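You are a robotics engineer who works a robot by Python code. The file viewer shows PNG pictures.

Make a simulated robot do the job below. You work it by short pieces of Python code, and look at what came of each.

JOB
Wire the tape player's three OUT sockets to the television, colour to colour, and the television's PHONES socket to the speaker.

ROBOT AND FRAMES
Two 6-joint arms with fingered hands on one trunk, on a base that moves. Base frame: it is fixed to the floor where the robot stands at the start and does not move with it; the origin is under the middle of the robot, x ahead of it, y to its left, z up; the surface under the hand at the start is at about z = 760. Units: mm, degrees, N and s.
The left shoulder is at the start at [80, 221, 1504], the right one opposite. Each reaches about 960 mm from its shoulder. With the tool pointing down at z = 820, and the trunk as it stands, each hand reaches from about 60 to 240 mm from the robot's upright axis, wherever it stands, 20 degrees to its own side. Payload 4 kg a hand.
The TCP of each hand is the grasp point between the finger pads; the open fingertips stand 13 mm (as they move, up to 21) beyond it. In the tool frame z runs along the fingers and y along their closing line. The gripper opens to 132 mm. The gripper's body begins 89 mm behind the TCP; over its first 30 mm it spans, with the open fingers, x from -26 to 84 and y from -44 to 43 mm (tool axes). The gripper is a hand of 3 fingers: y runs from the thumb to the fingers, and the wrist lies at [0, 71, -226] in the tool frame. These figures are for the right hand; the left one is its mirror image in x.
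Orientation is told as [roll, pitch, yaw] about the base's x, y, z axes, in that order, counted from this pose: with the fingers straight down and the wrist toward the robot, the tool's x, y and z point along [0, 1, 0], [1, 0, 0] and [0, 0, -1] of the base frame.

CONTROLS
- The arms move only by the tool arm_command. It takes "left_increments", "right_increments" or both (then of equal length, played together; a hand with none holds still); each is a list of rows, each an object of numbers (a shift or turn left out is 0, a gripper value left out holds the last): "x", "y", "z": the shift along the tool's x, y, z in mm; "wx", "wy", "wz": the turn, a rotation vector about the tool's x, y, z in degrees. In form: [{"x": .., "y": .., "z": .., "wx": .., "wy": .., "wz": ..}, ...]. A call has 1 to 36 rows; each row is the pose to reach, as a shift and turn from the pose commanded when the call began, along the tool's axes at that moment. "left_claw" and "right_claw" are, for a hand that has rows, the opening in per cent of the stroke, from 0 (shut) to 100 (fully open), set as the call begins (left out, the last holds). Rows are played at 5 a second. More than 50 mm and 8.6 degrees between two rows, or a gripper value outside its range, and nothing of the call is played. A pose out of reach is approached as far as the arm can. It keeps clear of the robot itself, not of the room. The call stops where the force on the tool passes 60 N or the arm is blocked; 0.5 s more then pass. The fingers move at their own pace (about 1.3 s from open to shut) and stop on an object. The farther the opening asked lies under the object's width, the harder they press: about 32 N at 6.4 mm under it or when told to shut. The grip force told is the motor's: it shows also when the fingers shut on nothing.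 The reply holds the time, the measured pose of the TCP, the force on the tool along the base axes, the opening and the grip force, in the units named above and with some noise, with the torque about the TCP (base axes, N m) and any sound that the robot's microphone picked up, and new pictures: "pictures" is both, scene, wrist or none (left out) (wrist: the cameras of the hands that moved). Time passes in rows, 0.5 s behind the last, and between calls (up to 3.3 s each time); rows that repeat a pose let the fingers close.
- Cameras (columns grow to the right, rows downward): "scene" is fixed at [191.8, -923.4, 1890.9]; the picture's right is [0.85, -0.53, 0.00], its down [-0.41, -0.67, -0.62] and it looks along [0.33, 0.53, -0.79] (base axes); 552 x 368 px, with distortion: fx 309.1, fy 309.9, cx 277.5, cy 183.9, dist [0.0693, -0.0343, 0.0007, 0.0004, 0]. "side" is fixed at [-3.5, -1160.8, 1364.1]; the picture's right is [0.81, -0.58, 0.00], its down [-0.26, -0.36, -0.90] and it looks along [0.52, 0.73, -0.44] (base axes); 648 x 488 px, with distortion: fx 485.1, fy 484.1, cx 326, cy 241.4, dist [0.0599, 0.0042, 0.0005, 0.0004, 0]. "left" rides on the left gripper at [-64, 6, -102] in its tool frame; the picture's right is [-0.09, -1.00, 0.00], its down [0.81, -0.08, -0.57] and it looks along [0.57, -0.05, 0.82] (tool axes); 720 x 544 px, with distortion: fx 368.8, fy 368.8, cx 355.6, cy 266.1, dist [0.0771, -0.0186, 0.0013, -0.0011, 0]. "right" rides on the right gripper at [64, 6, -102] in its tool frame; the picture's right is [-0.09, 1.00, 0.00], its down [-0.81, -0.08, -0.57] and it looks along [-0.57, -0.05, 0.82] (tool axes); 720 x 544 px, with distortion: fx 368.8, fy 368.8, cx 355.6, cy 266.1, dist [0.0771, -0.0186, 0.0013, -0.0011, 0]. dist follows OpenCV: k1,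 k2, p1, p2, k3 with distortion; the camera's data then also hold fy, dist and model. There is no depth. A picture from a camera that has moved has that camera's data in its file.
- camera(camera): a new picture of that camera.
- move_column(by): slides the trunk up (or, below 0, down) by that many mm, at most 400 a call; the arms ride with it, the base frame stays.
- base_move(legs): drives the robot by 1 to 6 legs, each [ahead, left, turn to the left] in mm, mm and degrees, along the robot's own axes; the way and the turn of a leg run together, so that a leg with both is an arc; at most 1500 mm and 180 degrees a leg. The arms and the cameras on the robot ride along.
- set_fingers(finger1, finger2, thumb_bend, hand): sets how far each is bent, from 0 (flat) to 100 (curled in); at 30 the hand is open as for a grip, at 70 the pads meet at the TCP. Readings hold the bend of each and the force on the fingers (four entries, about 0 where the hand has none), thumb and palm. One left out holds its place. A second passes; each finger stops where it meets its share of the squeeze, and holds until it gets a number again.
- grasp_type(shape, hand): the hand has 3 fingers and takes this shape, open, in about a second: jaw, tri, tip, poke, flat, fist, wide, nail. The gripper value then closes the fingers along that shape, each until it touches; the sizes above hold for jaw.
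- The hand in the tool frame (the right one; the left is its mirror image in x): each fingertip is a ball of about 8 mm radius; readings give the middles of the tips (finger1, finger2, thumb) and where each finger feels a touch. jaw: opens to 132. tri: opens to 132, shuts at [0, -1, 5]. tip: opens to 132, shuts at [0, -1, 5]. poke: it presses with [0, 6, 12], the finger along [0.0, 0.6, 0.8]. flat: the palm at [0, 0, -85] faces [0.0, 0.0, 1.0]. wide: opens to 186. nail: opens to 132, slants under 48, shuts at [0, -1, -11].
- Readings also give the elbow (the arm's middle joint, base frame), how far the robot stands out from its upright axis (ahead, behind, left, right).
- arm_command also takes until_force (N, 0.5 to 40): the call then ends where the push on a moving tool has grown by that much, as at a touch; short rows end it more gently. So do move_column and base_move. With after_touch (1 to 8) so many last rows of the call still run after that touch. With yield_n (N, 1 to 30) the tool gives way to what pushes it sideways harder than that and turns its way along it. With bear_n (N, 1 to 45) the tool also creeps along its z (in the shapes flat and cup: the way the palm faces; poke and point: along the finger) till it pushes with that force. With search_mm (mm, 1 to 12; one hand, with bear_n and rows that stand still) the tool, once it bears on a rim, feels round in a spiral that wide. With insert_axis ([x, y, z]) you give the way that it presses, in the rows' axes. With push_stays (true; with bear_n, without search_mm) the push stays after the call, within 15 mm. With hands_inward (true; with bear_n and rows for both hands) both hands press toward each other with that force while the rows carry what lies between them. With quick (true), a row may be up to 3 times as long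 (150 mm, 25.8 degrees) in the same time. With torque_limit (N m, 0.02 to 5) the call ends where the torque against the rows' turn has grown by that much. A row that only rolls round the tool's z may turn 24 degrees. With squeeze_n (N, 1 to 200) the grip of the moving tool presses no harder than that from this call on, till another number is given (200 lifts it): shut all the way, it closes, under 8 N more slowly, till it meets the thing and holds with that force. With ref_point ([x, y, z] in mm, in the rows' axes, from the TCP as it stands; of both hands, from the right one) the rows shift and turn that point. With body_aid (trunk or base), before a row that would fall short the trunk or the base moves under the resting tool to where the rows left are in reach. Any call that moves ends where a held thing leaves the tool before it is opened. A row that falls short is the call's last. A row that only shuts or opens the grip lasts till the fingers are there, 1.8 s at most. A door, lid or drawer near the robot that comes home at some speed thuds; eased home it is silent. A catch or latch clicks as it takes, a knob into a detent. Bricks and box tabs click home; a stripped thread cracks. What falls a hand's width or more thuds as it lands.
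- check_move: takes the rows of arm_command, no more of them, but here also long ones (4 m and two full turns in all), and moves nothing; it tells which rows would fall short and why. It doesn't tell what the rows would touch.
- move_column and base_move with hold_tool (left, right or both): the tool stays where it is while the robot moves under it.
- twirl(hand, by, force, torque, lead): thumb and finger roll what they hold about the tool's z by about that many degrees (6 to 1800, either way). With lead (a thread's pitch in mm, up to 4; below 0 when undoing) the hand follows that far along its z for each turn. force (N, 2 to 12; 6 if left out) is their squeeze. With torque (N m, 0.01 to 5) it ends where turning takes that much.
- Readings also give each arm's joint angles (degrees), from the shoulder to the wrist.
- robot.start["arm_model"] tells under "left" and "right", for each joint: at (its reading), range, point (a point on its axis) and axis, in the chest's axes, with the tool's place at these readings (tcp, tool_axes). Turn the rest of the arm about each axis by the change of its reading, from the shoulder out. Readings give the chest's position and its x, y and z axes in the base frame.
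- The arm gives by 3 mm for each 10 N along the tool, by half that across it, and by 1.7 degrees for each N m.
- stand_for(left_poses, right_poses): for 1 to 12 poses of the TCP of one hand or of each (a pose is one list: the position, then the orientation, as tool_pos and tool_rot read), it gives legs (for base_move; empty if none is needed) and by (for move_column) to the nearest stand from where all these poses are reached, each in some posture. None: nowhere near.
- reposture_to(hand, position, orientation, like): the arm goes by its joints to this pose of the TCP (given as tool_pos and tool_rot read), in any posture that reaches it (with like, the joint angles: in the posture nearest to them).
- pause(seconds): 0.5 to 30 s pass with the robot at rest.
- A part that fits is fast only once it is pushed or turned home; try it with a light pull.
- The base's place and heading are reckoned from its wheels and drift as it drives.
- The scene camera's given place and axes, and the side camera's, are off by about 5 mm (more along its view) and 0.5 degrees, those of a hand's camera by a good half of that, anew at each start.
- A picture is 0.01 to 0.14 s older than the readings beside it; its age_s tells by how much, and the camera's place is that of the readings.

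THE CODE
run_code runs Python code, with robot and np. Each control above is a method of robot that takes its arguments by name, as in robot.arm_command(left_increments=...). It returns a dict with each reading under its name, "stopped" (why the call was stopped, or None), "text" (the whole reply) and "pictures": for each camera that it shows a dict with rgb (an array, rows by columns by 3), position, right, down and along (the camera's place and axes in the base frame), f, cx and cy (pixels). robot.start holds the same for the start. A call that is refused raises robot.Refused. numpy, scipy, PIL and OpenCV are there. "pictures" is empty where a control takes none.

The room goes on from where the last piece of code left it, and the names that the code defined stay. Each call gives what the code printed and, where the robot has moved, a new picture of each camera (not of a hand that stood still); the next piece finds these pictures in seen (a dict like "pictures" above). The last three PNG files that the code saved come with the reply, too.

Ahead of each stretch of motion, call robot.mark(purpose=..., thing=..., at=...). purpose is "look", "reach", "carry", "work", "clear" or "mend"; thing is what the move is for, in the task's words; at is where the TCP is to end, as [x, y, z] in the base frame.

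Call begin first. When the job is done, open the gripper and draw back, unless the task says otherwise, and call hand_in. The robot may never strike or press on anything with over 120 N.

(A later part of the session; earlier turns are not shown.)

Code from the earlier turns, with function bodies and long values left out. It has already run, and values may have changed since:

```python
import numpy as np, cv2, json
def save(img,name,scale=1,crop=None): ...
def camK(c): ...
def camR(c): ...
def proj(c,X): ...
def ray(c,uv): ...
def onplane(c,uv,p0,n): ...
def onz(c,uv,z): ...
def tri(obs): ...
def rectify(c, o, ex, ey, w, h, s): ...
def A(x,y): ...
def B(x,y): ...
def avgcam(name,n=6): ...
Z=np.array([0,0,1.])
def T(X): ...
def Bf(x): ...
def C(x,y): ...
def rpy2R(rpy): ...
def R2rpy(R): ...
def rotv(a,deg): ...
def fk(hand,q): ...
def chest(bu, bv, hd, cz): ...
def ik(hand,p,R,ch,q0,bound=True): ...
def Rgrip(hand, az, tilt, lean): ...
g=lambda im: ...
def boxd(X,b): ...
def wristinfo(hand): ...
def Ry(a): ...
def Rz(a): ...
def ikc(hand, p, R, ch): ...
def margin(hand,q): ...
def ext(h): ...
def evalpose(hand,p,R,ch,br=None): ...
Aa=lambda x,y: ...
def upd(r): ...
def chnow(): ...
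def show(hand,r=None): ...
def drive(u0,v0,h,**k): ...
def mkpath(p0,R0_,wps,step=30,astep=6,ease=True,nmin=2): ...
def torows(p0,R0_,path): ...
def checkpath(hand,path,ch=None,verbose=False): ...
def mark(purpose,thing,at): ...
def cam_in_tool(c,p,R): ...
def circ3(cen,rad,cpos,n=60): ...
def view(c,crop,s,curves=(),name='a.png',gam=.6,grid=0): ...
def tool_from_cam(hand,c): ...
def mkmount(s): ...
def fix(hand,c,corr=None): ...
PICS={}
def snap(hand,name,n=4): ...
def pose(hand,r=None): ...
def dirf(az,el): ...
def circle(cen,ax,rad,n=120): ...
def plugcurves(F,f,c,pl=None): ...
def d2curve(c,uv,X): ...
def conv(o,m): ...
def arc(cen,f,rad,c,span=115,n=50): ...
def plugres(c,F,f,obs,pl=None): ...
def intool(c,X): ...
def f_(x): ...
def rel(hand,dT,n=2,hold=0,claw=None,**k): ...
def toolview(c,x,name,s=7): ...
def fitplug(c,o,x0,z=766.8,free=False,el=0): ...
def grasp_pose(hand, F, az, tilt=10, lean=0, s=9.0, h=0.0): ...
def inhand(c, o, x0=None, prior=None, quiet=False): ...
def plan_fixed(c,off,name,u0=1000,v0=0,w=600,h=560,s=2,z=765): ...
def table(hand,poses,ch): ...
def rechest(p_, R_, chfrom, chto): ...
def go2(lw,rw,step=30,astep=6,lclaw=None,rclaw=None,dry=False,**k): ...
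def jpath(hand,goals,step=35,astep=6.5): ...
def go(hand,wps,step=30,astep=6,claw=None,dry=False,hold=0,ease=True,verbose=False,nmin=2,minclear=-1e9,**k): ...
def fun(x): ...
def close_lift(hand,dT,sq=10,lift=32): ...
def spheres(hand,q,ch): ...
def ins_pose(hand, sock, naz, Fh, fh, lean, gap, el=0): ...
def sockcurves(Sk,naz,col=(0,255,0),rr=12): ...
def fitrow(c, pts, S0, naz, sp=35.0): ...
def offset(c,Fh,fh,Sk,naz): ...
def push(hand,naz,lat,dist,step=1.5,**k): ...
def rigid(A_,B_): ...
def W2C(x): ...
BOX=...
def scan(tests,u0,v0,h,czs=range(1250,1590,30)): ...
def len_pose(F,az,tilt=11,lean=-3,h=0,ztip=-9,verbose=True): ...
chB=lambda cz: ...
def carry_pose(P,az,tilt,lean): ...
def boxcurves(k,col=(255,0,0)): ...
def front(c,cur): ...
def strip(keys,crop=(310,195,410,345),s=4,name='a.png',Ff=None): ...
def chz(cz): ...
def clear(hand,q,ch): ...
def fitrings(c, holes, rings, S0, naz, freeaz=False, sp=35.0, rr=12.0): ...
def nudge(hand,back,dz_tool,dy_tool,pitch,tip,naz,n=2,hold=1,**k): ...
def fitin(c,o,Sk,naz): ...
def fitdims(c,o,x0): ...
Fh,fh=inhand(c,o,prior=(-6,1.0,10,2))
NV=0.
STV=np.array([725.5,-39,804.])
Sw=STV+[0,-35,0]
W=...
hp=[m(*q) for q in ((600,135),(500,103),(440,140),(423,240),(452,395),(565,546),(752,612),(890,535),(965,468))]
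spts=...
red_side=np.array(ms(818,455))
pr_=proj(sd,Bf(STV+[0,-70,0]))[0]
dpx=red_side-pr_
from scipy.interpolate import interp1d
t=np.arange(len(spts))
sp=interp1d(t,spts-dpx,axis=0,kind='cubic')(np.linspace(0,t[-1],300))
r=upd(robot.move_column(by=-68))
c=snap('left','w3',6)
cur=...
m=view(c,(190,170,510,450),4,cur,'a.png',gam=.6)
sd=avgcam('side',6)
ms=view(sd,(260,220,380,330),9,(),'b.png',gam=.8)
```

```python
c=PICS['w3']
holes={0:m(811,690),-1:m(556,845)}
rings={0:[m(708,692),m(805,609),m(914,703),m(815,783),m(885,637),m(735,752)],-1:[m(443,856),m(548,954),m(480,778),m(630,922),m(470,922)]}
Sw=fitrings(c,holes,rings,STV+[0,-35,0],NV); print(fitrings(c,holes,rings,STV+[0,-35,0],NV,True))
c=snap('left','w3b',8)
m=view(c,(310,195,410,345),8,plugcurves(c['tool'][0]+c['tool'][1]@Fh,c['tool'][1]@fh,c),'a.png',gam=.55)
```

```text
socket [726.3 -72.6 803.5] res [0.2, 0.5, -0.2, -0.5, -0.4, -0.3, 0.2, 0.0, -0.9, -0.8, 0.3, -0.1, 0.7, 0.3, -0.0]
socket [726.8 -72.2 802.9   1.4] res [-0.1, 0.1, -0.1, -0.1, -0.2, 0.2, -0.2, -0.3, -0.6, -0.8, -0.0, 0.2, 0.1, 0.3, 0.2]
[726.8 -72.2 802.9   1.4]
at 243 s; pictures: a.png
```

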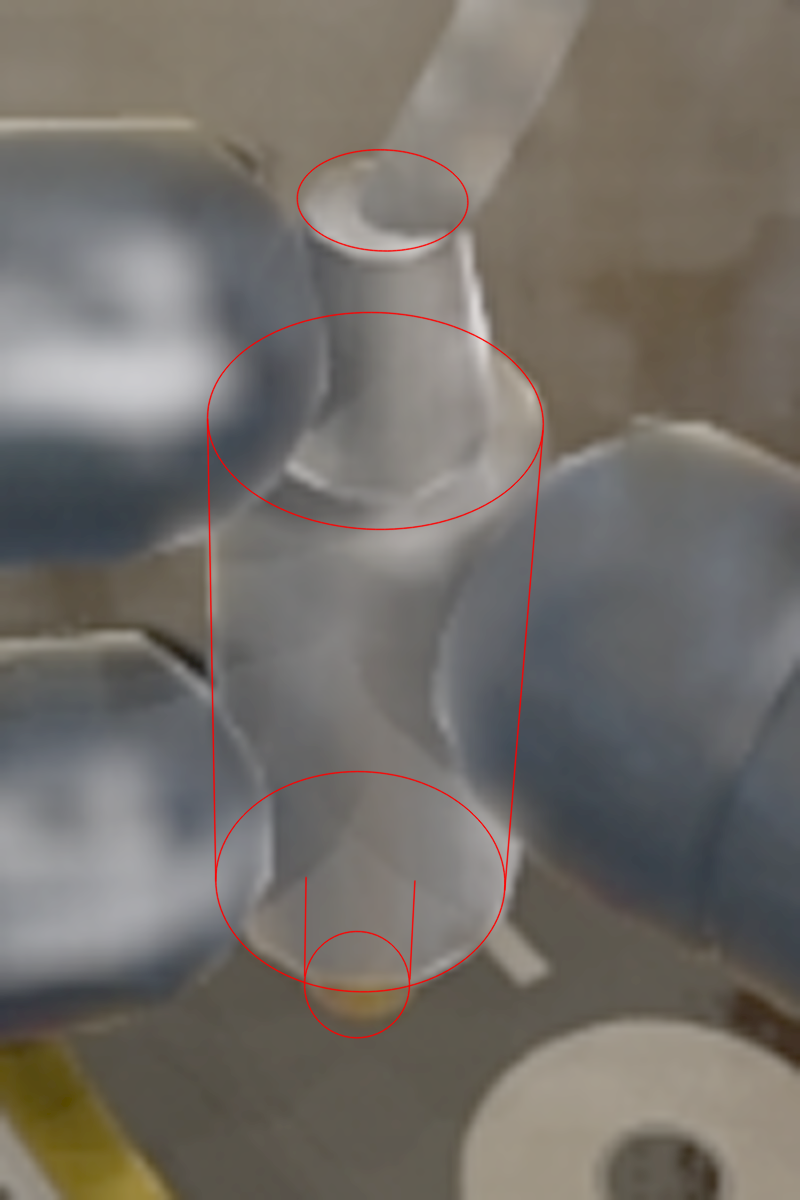

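```python
c=PICS['w3b']
o={'S':[m(208,570),m(213,660),m(545,450),m(520,850)],'F':[m(258,945),m(300,972),m(370,984),m(440,972),m(490,932)],'B':[m(515,372),m(390,532)],'T':[m(365,1024),m(318,1000),m(412,998)],'E':[m(302,200),m(340,250),m(390,260)]}
Fh,fh=inhand(c,o,prior=(-5.6,.7,10,2))
NV=0.7; Sw=np.array([726.5,-72.4,803.3]); STV=Sw+T(np.cross(Z,dirf(NV,0)))*35
BOX['tv']=([724,-330,760],[880,40,1110]); BOX['spk']=([497,-30,760],[680,118,996])
p14,R14=ins_pose('left',Sw,NV,Fh,fh,33,14)
pm,_=ins_pose('left',Sw+[0,-5,3],NV,Fh,fh,33,24)
table('left',[('g0',*ins_pose('left',Sw,NV,Fh,fh,33,0))],chnow())
go('left',[(pm,R14),(p14,R14)],step=9,minclear=4,hold=1)
c=snap('left','w4',6)
cur=plugcurves(c['tool'][0]+c['tool'][1]@Fh,c['tool'][1]@fh,c)+sockcurves(Sw,NV)+sockcurves(Sw+[0.4,-35,0],NV)
offset(c,Fh,fh,Sw,NV)
m=view(c,(220,190,440,430),5,cur,'a.png',gam=.6)
```

```text
in hand F [21.  -1.9 -1.9] yaw -4.4 pitch 9.5 zc -5.4 sd [0.4 0.1 0.4 0.2 0.3] maxres 0.94 tip [30.8 -2.7 -0.2]
   g0 [ 12.1  23.8   0.   42.6 -66.8 -99.7 -55.5] m 15 D 696 (1.8, 'tv', 'dip')
path n 7 margin 8.8 Dmax 687 clear (8.7, 'spk', 'thumbknuckle') maxdq 1.5 end q [  11.3   20.8    0.    47.3  -66.7 -101.1  -56.9]
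t 244.6 stop: None | T pos [693.7 -69.6 798.3] F(T) [-0.7  0.1  0.3] M [-0.01, -0.02, 0.02] open 5.2 grip 10.3
   q [11.7, 20.2, 0.0, 48.4, -66.9, -100.9, -57.4] tips [[-11.4, 10.2, -9.3], [12.0, 10.9, -10.0], [0.0, -11.9, -13.0]] ff [4.7, 4.0, 0.0, 0.0, 7.3, 0.0] bend [73.0, 73.0, 56.0]
   > left_touch: [[-10.1, 5.5, -8.1], [8.1, 6.1, -5.5], [-0.1, -4.7, -9.0]]
   > left joints allow a turn about the tool's z of: [100.0, -240.0]
tip rel socket: along -2.1 left -0.2 up 0.0 | axis yaw -0.0 pitch -0.0
at 245 s; pictures: scene, left, side, a.png
```

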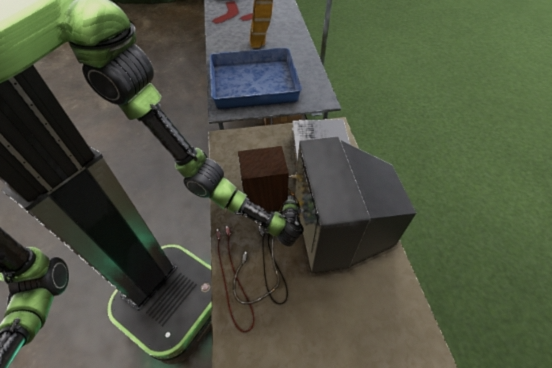

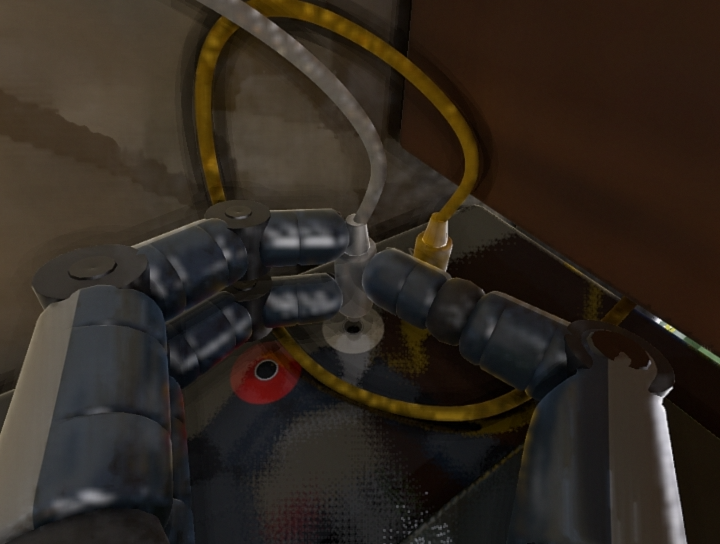

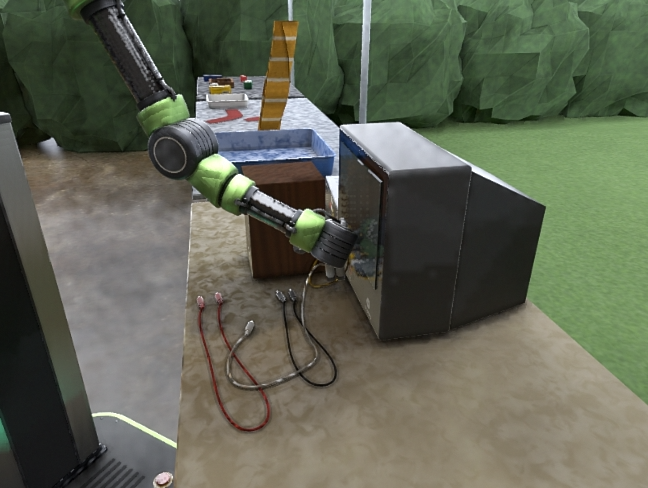

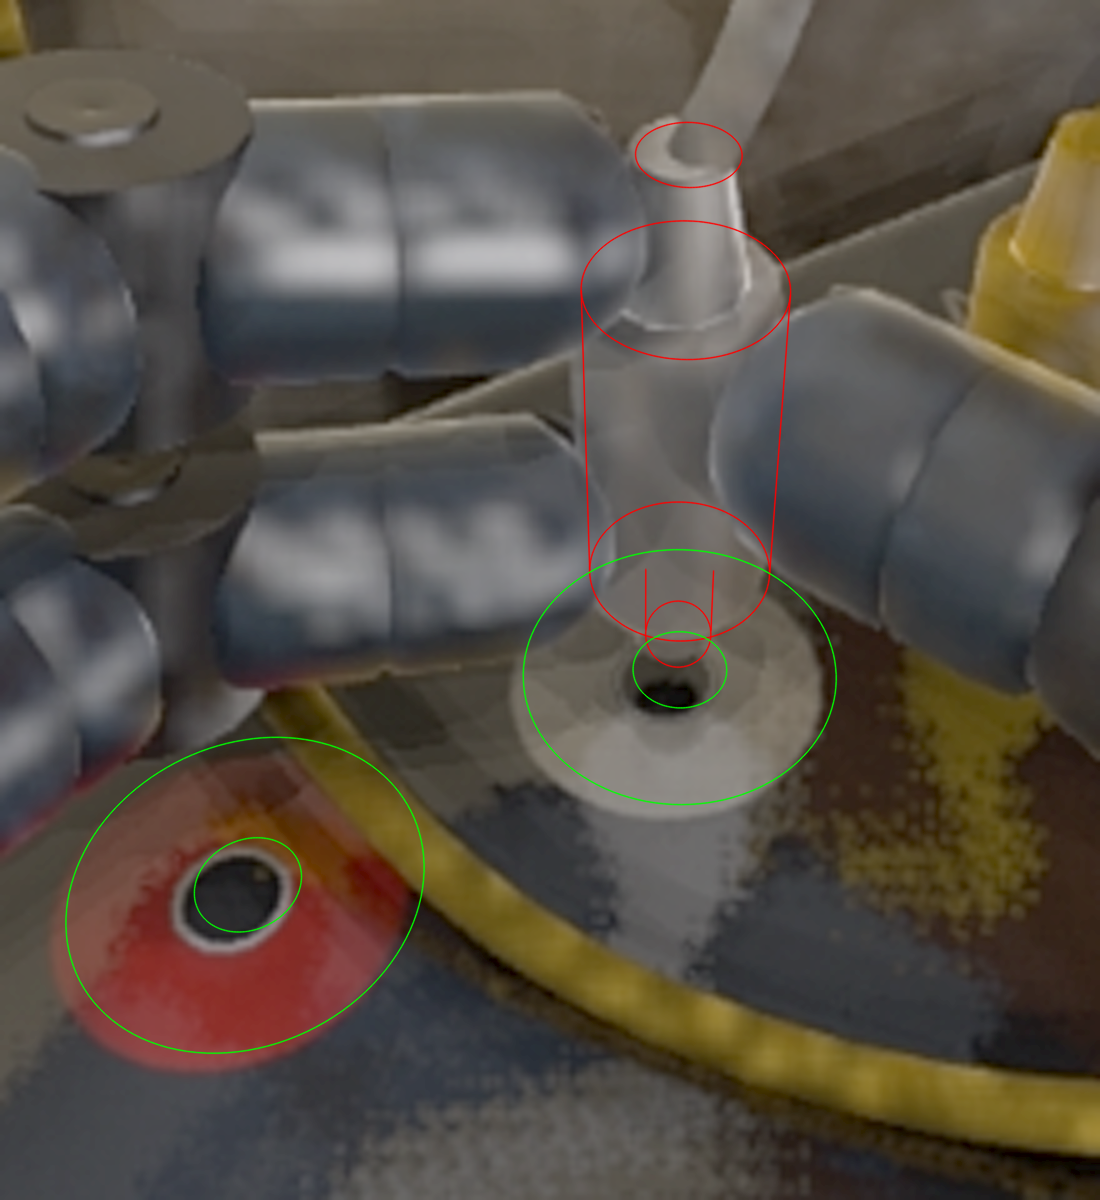

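```python
c=PICS['w4']
holes={0:m(667,682),-1:m(232,899)}
rings={0:[m(511,692),m(668,818),m(823,690),m(775,783),m(555,778)],-1:[m(51,940),m(200,1072),m(95,1040),m(345,1010),m(110,810)]}
Sk=fitrings(c,holes,rings,Sw,NV)
Fh=Fh+np.array([0,0.45,0.2])
d=offset(c,Fh,fh,Sk,NV)
mark('work','white plug into the TV white socket',ins_pose('left',Sw,NV,Fh,fh,33,0)[0])
push('left',NV,(-d[1],-d[2]),14,step=1.4,until_force=4)
c=snap('left','w5',6)
m=view(c,(220,190,440,430),5,(),'a.png',gam=.55)
```

```text
socket [726.8 -73.7 803.7] res [0.0, -0.1, 0.0, 0.0, 0.2, 0.1, 0.2, 0.1, 0.2, 0.5, -0.3, -0.4, 0.3, -0.3]
tip rel socket: along -2.4 left 0.8 up -0.7 | axis yaw -0.0 pitch -0.0
t 246.8 stop: stopped in row 8 (left hand): the force on the tool changed by as much as was asked; the commanded pose now lies on the row's line, as far along as the tool got | T pos [699.7 -70.3 798.4] F(T) [-1.8  0.1  0.3] M [-0.01, -0.0, 0.02] open 5.1 grip 10.0
   q [11.9, 21.4, 0.0, 46.7, -66.9, -100.3, -56.9] tips [[-11.4, 10.2, -9.3], [12.0, 10.9, -10.0], [0.0, -11.9, -13.0]] ff [4.6, 4.2, 0.0, 0.0, 7.7, 0.0] bend [73.0, 73.0, 56.0]
   > left_touch: [[-10.1, 4.8, -8.1], [8.9, 4.7, -5.3], [0.7, -5.3, -8.8]]
   > left joints allow a turn about the tool's z of: [100.0, -240.0]
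   > stopped in row 8 (left hand): the force on the tool changed by as much as was asked; the commanded pose now lies on the row's line, as far along as the tool got
at 247 s; pictures: scene, left, side, a.png
```

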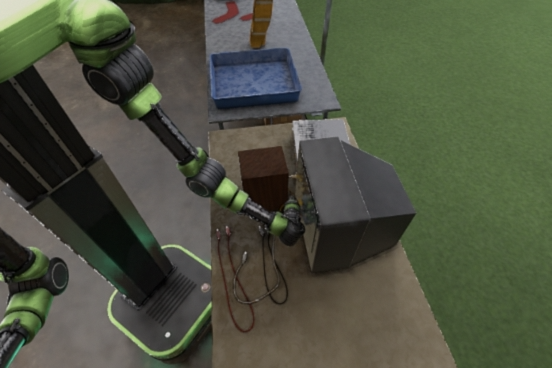

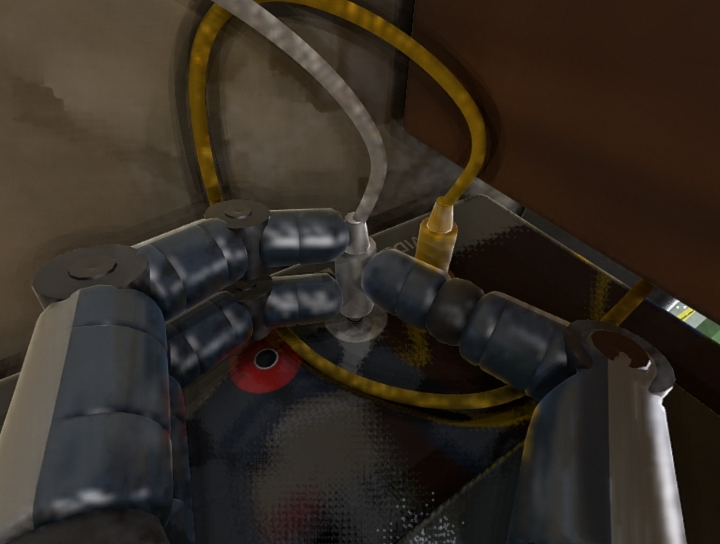

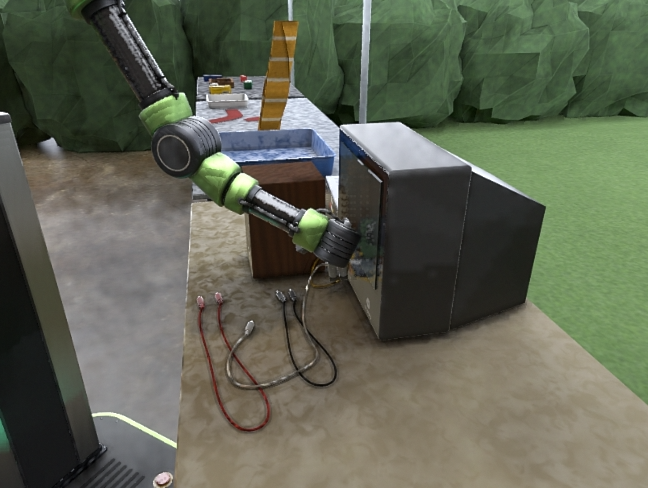

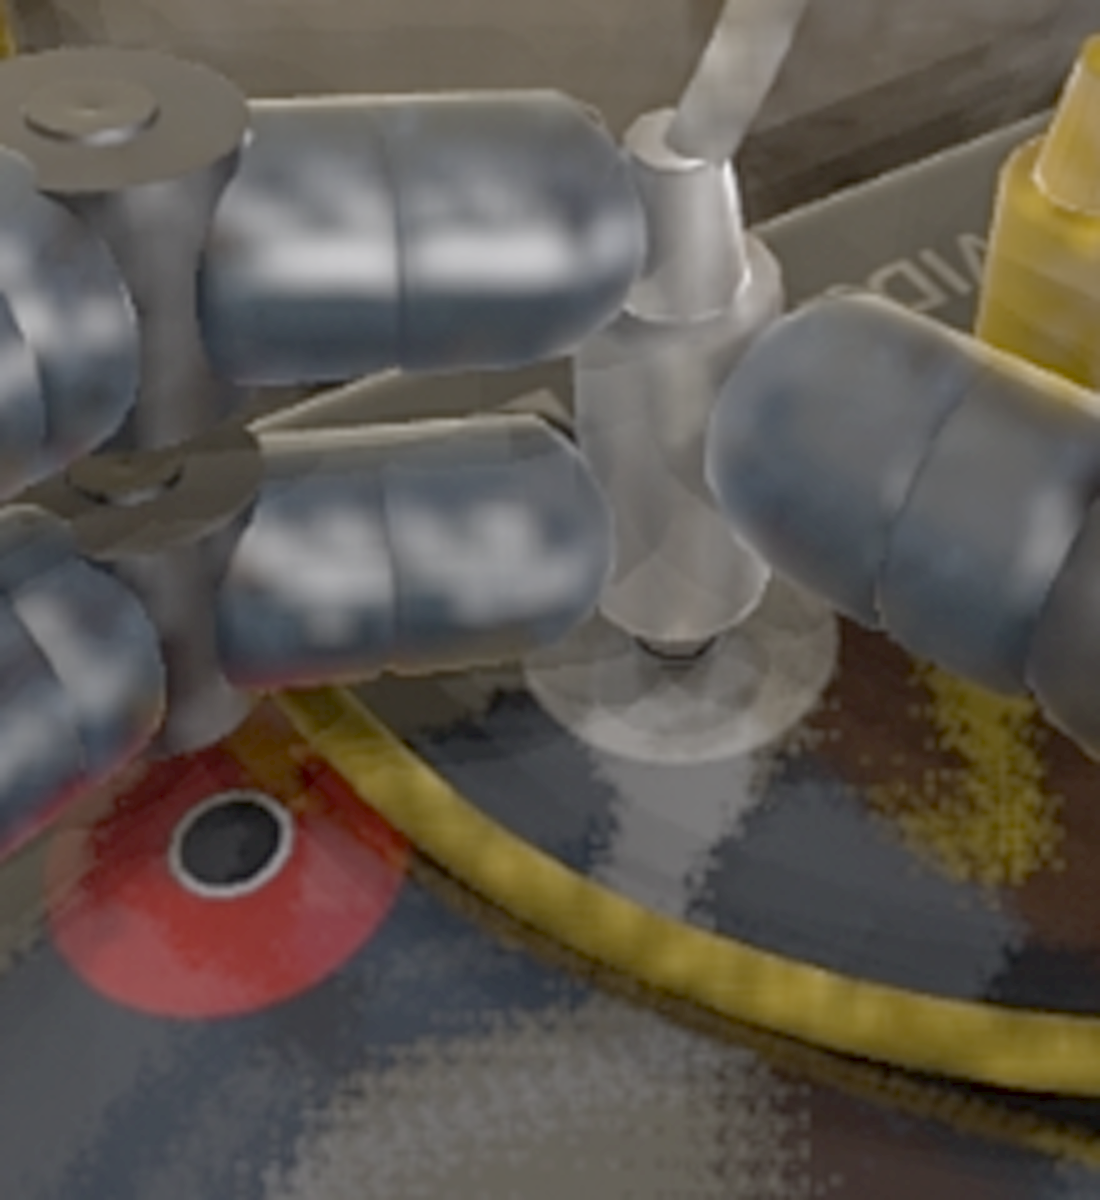

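```python
def heard(r): return [l for l in r['text'].split('\n') if 'heard' in l.lower()]
c=PICS['w5']
holes={-1:m(230,844)}
rings={0:[m(525,672),m(682,762),m(838,645),m(795,727),m(570,728)],-1:[m(45,885),m(195,1018),m(90,985),m(340,962),m(408,855)]}
Sk=fitrings(c,holes,rings,Sw,NV)
o={'S':[m(575,370),m(578,430),m(784,290),m(770,580)],'F':[m(610,620),m(640,638),m(680,644),m(720,634),m(755,605)],'B':[m(765,248),m(680,348)],'E':[m(624,140),m(650,166),m(685,171)]}
F5,f5=fitin(c,o,Sk,NV)
ang=np.degrees(np.arccos(f5@dirf(NV,0))); print(ang)
if ang<3.8:
    r=push('left',NV,(0,0),15,step=1.2,until_force=16,squeeze_n=14); print(heard(r))
    c=snap('left','w6',6)
    m=view(c,(220,190,440,430),5,(),'a.png',gam=.55)
```

```text
socket [726.4 -72.9 804.2] res [0.2, -0.1, 0.2, 0.3, 0.2, -0.4, 0.3, 0.7, -0.3, -0.3, 0.3, 0.5]
standoff 5.7 pitch -3.1 yaw -1.1 res [0.5, 0.5, 0.7, 0.5, -0.1, -0.3, -0.3, 0.1, 0.6, 0.1, -0.4, -0.0, 0.4, 0.2] in tool [21.5 -1.9 -1.9] [-5.3  6.6]
3.275545713175934
t 250.3 stop: stopped in row 13 (left hand): the force on the tool changed by as much as was asked; the commanded pose now lies on the row's line, as far along as the tool got | T pos [706.4 -71.  798.5] F(T) [-5.9  0.2  2.3] M [-0.05, -0.09, -0.03] open 6.0 grip 13.6
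   q [12.3, 23.5, 0.0, 42.8, -67.0, -99.6, -56.0] tips [[-11.4, 10.2, -9.3], [12.5, 11.4, -11.4], [0.4, -10.2, -13.5]] ff [7.7, 6.7, 0.0, 0.0, 14.6, 0.1] bend [73.0, 73.0, 56.0]
   > left_touch: [[-10.0, 5.8, -8.0], [7.7, 4.8, -4.2], [0.8, -4.5, -10.3]]
   > left joints allow a turn about the tool's z of: [100.0, -240.0]
   > heard: snap
   > stopped in row 13 (left hand): the force on the tool changed by as much as was asked; the commanded pose now lies on the row's line, as far along as the tool got
['heard: snap']
at 250 s; pictures: scene, left, side, a.png
```

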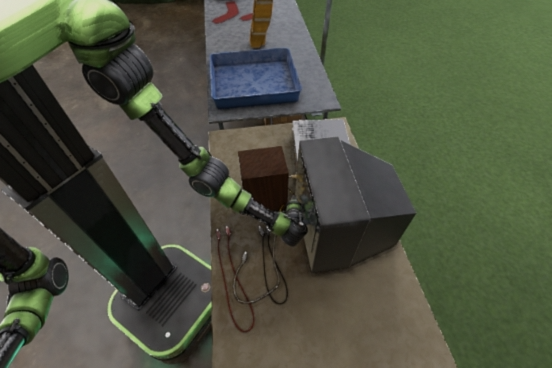

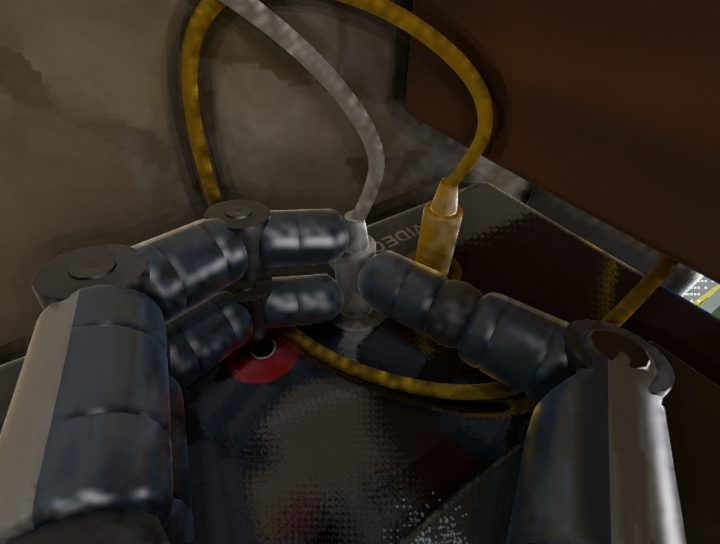

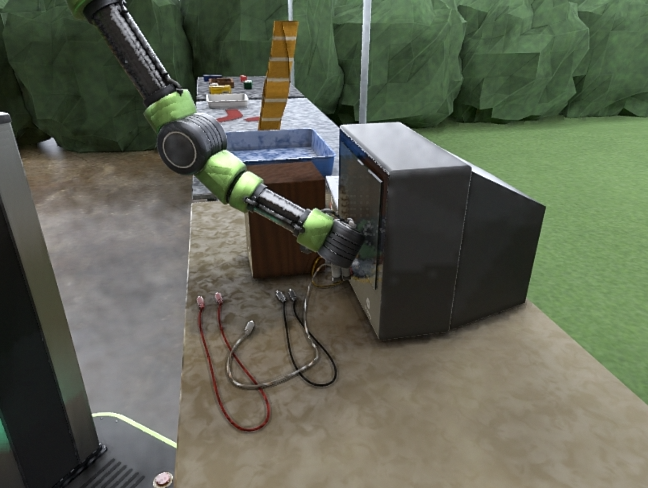

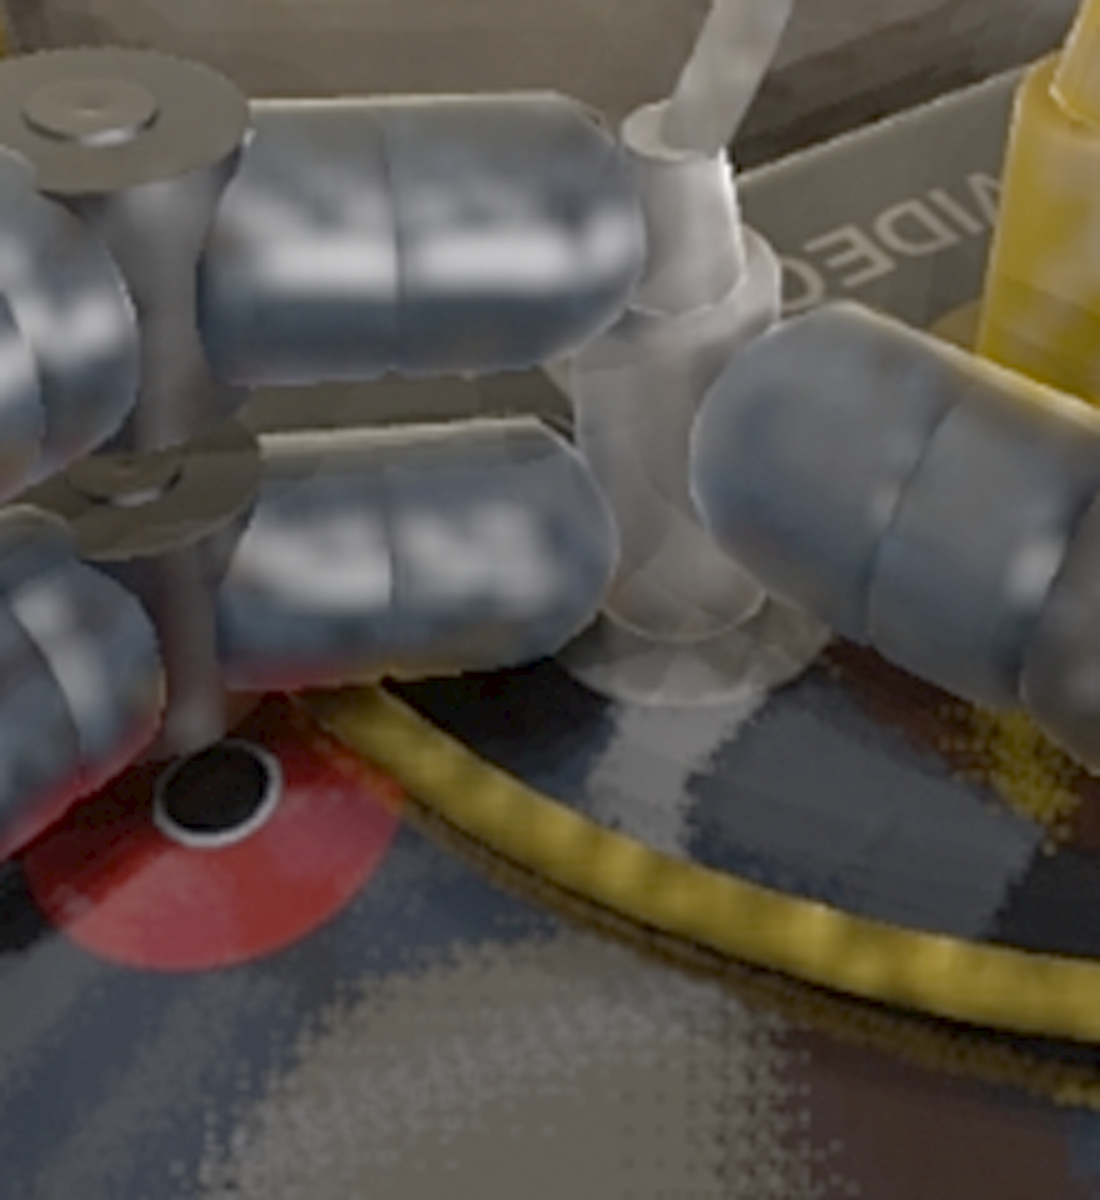

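```python
nV=T(dirf(NV,0))
mark('work','white plug: light pull',T(pose('left')[0])-nV*2)
r=rel('left',-nV*4.6,n=3,hold=3)
c=snap('left','w7',6)
strip(['w6','w7'],crop=(315,200,405,350),s=6,name='a.png')
print(T(np.array(r['left_mean force'])))
```

```text
t 251.6 stop: None | T pos [707.9 -70.  798.4] F(T) [5.8 1.4 1. ] M [-0.04, 0.03, 0.04] open 6.0 grip 14.0
   q [12.3, 22.6, 0.0, 44.9, -66.8, -99.7, -56.9] tips [[-11.4, 10.2, -9.3], [11.9, 12.0, -9.9], [0.4, -10.2, -13.5]] ff [6.7, 6.4, 0.0, 0.0, 12.6, 0.1] bend [73.0, 73.0, 56.0]
   > left_mean force: [4.16, -0.16, 0.18]
   > left_touch: [[-9.1, 4.8, -7.5], [7.6, 4.4, -3.9], [1.1, -4.9, -8.7]]
   > right_mean force: [0.17, 0.02, -0.28]
   > left joints allow a turn about the tool's z of: [100.0, -240.0]
[3.9 1.5 0.2]
at 252 s; pictures: scene, side, a.png
```

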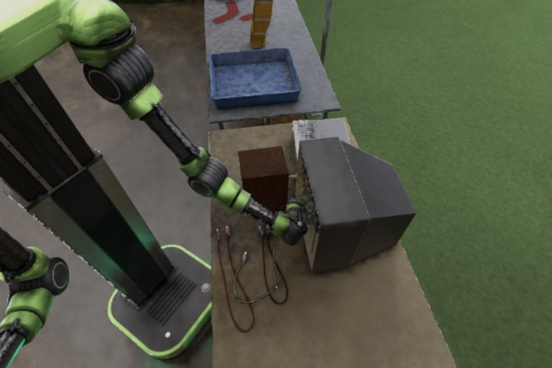

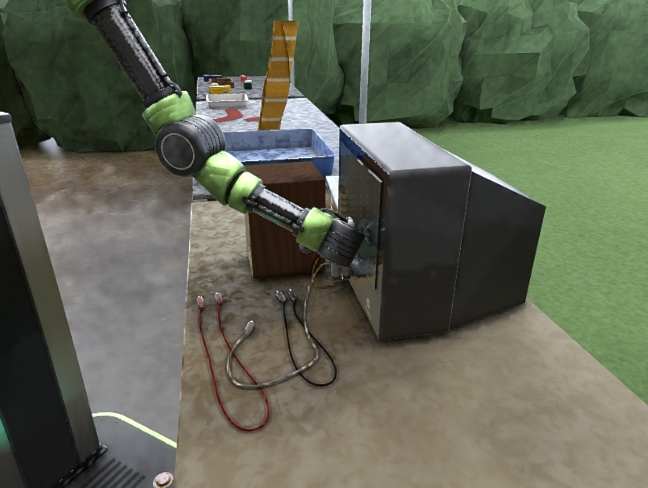

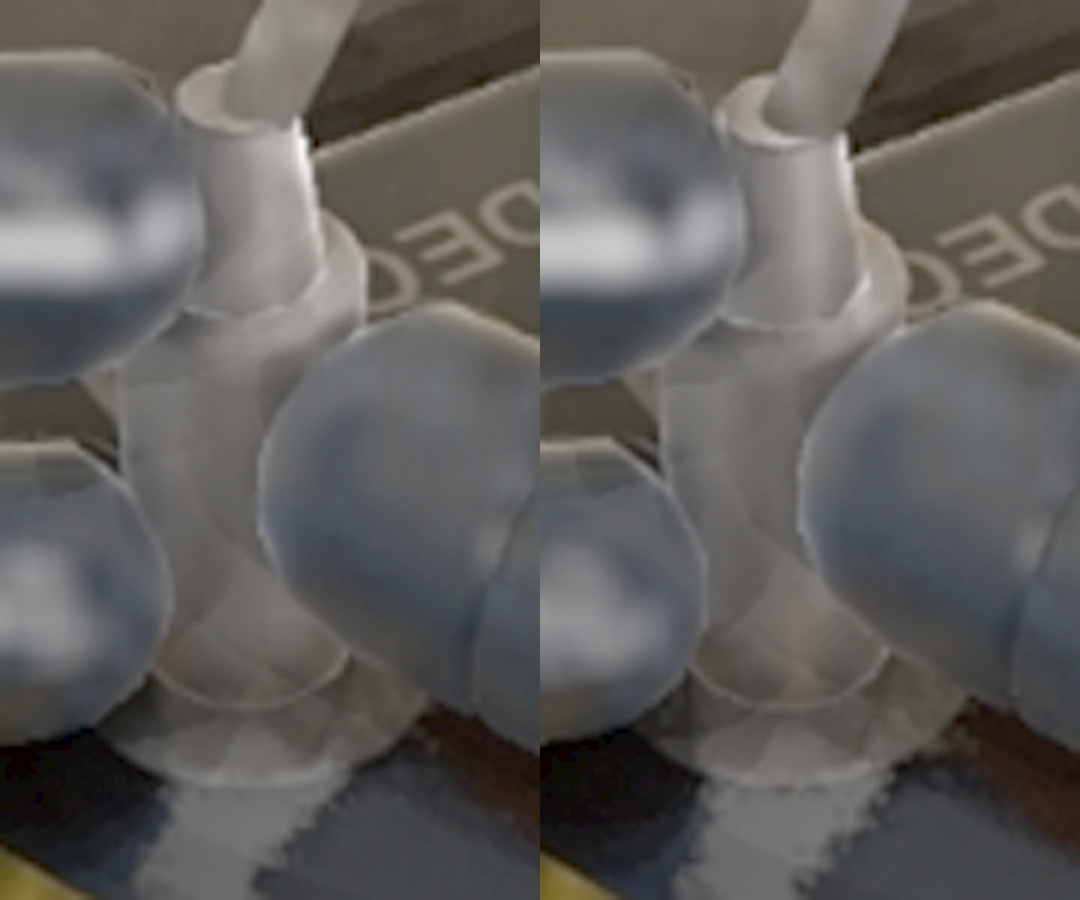

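```python
mark('clear','white plug in the TV',[660,-105,850])
rel('left',nV*1.0,n=1,hold=2,claw=16,squeeze_n=10)
p0,R0=pose('left'); zt=T(R0[:,2]); p0=T(p0)
go('left',[(p0-zt*14-nV*7,R0),(p0-zt*30-nV*25+[0,-8,0],R0)],step=14,minclear=0)
r=upd(robot.move_column(by=68)); show('left'); print(r['chest position'])
sd=avgcam('side',8)
plan_fixed(sd,(9.7,-14),'b.png',u0=720,v0=-40,w=460,h=380,s=3,z=765)
c=snap('left','w8',4); view(c,(0,0,720,544),2,(),'a.png',gam=.6);
```

```text
t 252.7 stop: None | T pos [705.9 -71.4 797.6] F(T) [-0.7  0.  -0.4] M [0.03, -0.02, 0.02] open 21.4 grip 0.1
   q [12.3, 22.7, 0.0, 44.6, -66.8, -99.7, -56.8] tips [[-12.8, 18.6, -9.6], [11.7, 20.0, -11.1], [-0.2, -20.1, -11.5]] ff [0.0, 0.0, 0.0, 0.1, 0.1, 0.0] bend [69.0, 69.0, 48.0]
   > left_mean force: [0.23, -0.04, 0.27]
   > right_mean force: [0.09, 0.04, -0.04]
   > left joints allow a turn about the tool's z of: [100.0, -240.0]
path n 6 margin 8.7 Dmax 692 clear (5.1, 'tv', 'dip') maxdq 3.6 end q [   7.8   18.     0.    56.2  -66.6 -106.3  -61.7]
t 254.4 stop: None | T pos [675.9 -95.3 824. ] F(T) [-0.3 -0.4  0.2] M [-0.04, 0.03, 0.02] open 21.8 grip 0.1
   q [7.9, 17.4, 0.0, 57.2, -66.5, -106.4, -62.0] tips [[-11.7, 19.3, -11.2], [11.7, 20.0, -11.1], [-0.2, -20.1, -11.5]] ff [0.0, 0.0, 0.0, 0.0, 0.0, 0.0] bend [69.0, 69.0, 48.0]
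   > left joints allow a turn about the tool's z of: [100.0, -20.0]
t 255.9 stop: None | T pos [677.  -96.1 891.4] F(T) [ 0.6 -0.5  0.5] M [-0.01, 0.03, 0.0] open 21.8 grip 0.0
   q [7.9, 17.2, 0.0, 58.1, -66.7, -106.7, -62.6] tips [[-11.7, 19.3, -11.2], [11.7, 20.0, -11.1], [-0.2, -20.1, -11.5]] ff [0.1, 0.0, 0.0, 0.0, 0.0, 0.0] bend [69.0, 69.0, 48.0]
[-16.9, -138.6, 1514.1]
at 256 s; pictures: scene, right, left, side, b.png, a.png
```

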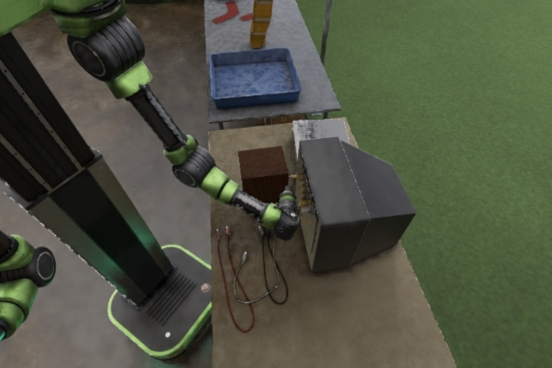

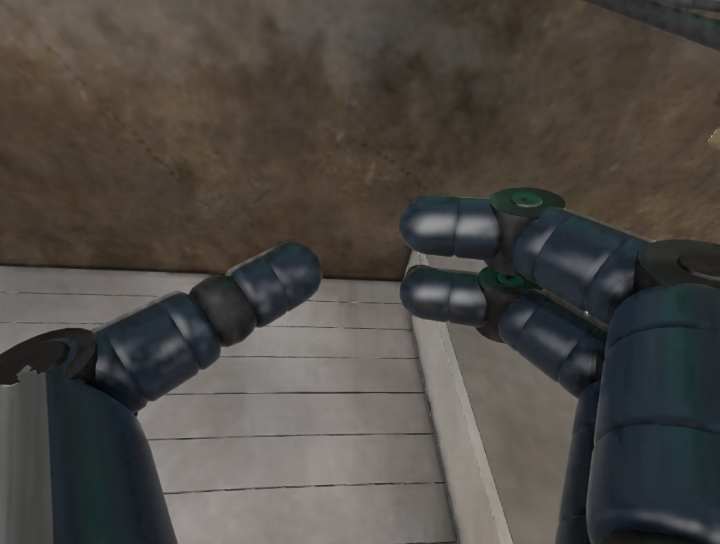

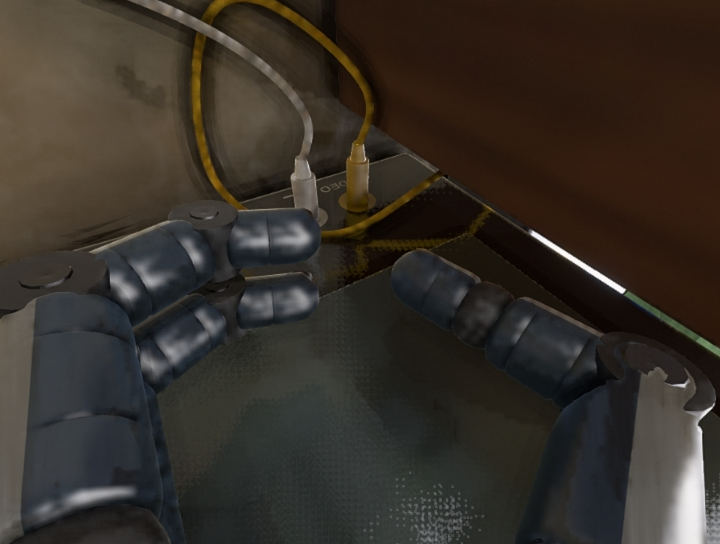

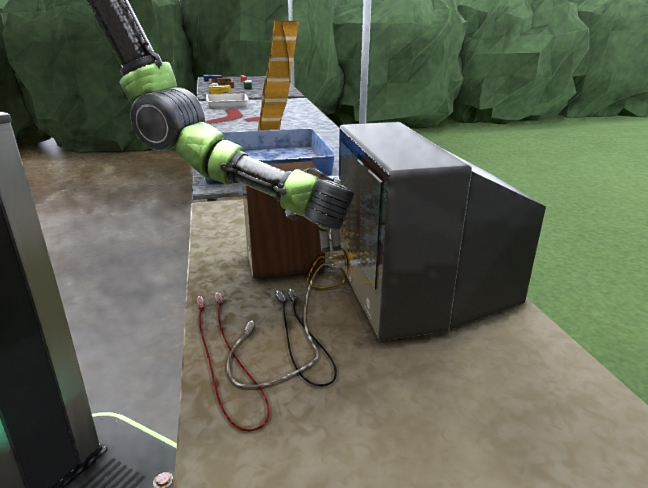

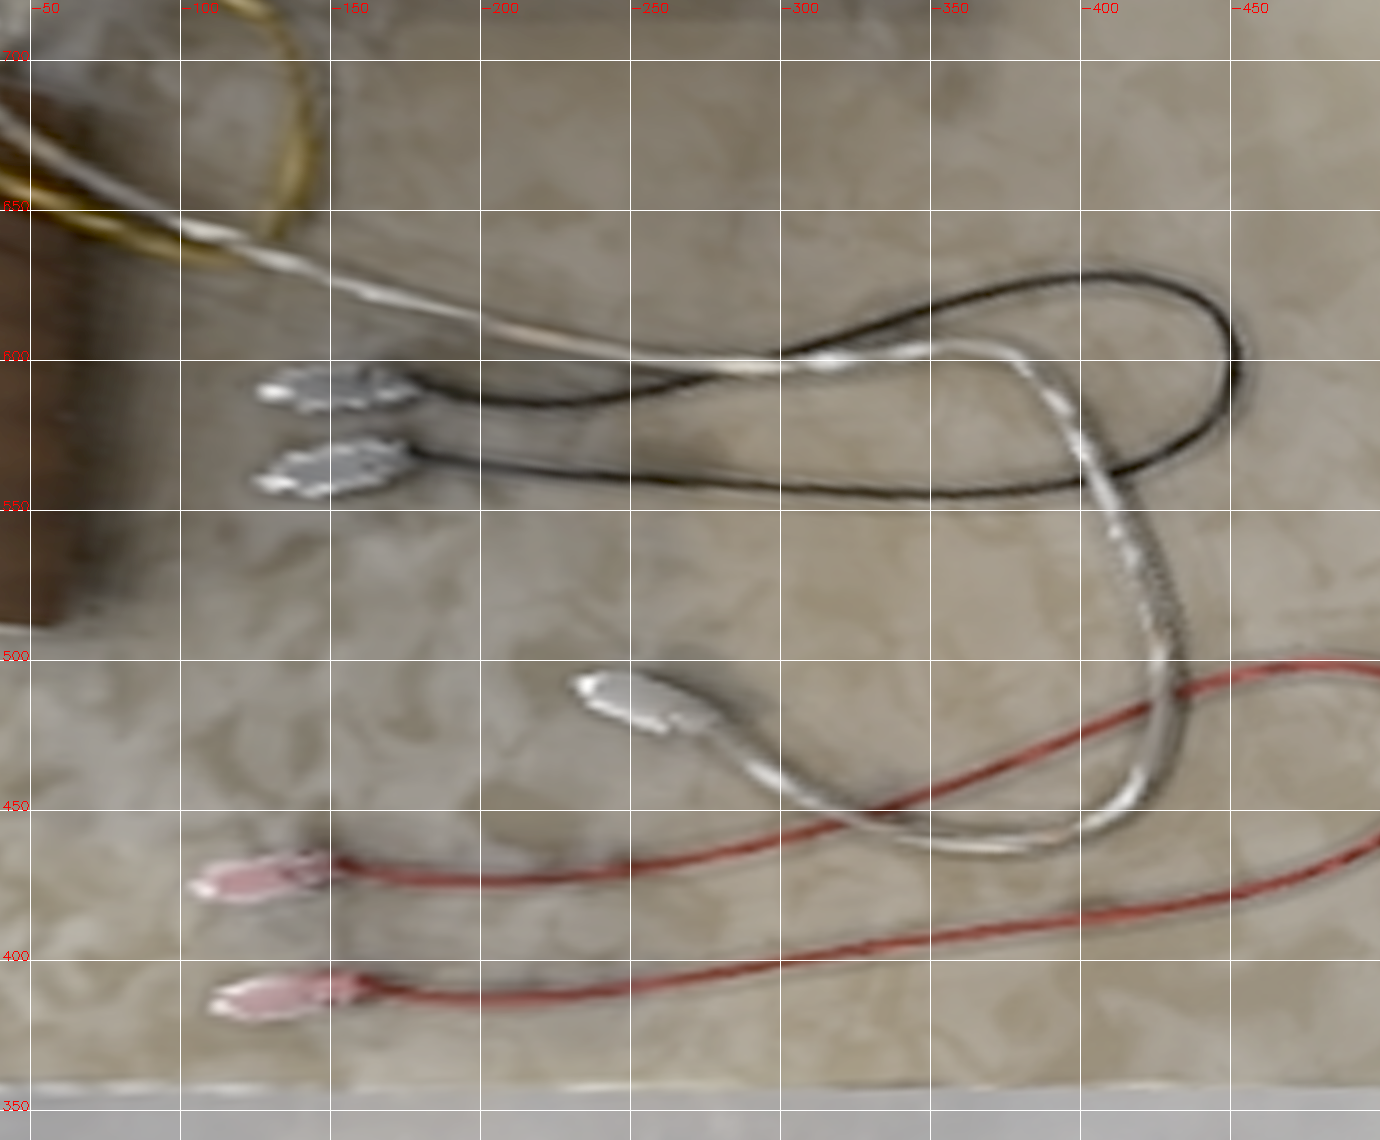

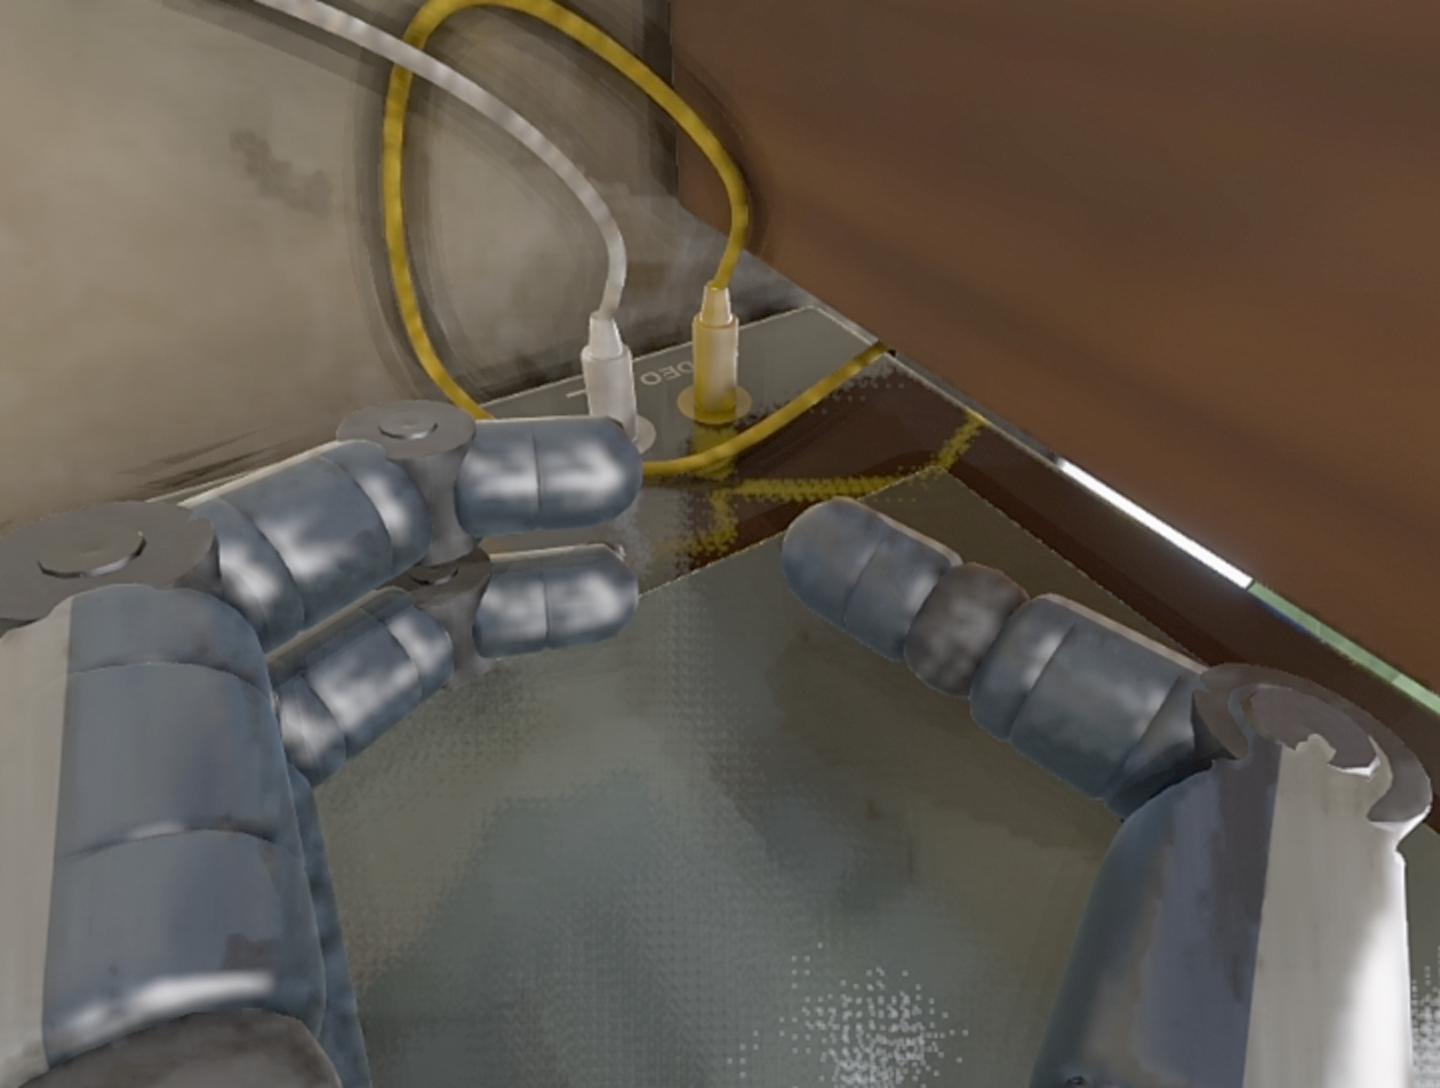

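```python
F=np.array([485.8,-221,766.8]); az=77
pg,Rg=grasp_pose('left',F,az-4,4,0.3,s=9.0); print(pg)
W=[([632,-150,842],Rgrip('left',0,4,14)),([585,-195,818],Rgrip('left',25,3,-5)),([530,-226,803],Rgrip('left',52,4,-9)),(pg+[0,0,27],Rg)]
mark('reach','white plug (tape end)',pg)
go('left',W,step=28,astep=7,minclear=15,hold=1,claw=17)
c=snap('left','w9pre')
m=view(c,(270,120,450,340),5,plugcurves(Bf(F),dirf(az,0),c),'a.png',gam=.9)
```

```text
[ 480.4 -240.5  758.6]
path n 17 margin 3.5 Dmax 667 clear (34.0, 'table', 'dip') maxdq 8.4 end q [   0.3    7.2    0.    65.6   13.  -111.3   25.4]
t 260.0 stop: None | T pos [ 480.3 -239.   783.7] F(T) [-1.1 -0.6 -0.3] M [0.0, -0.03, 0.03] open 22.5 grip 0.0
   q [0.2, 6.2, 0.0, 67.0, 12.8, -111.5, 25.7] tips [[-11.7, 19.3, -11.2], [11.7, 20.0, -11.1], [0.1, -20.8, -12.1]] ff [0.0, 0.0, 0.1, 0.0, 0.0, 0.1] bend [69.0, 69.0, 48.0]
   > left joints allow a turn about the tool's z of: [200.0, -140.0]
at 260 s; pictures: scene, left, side, a.png
```

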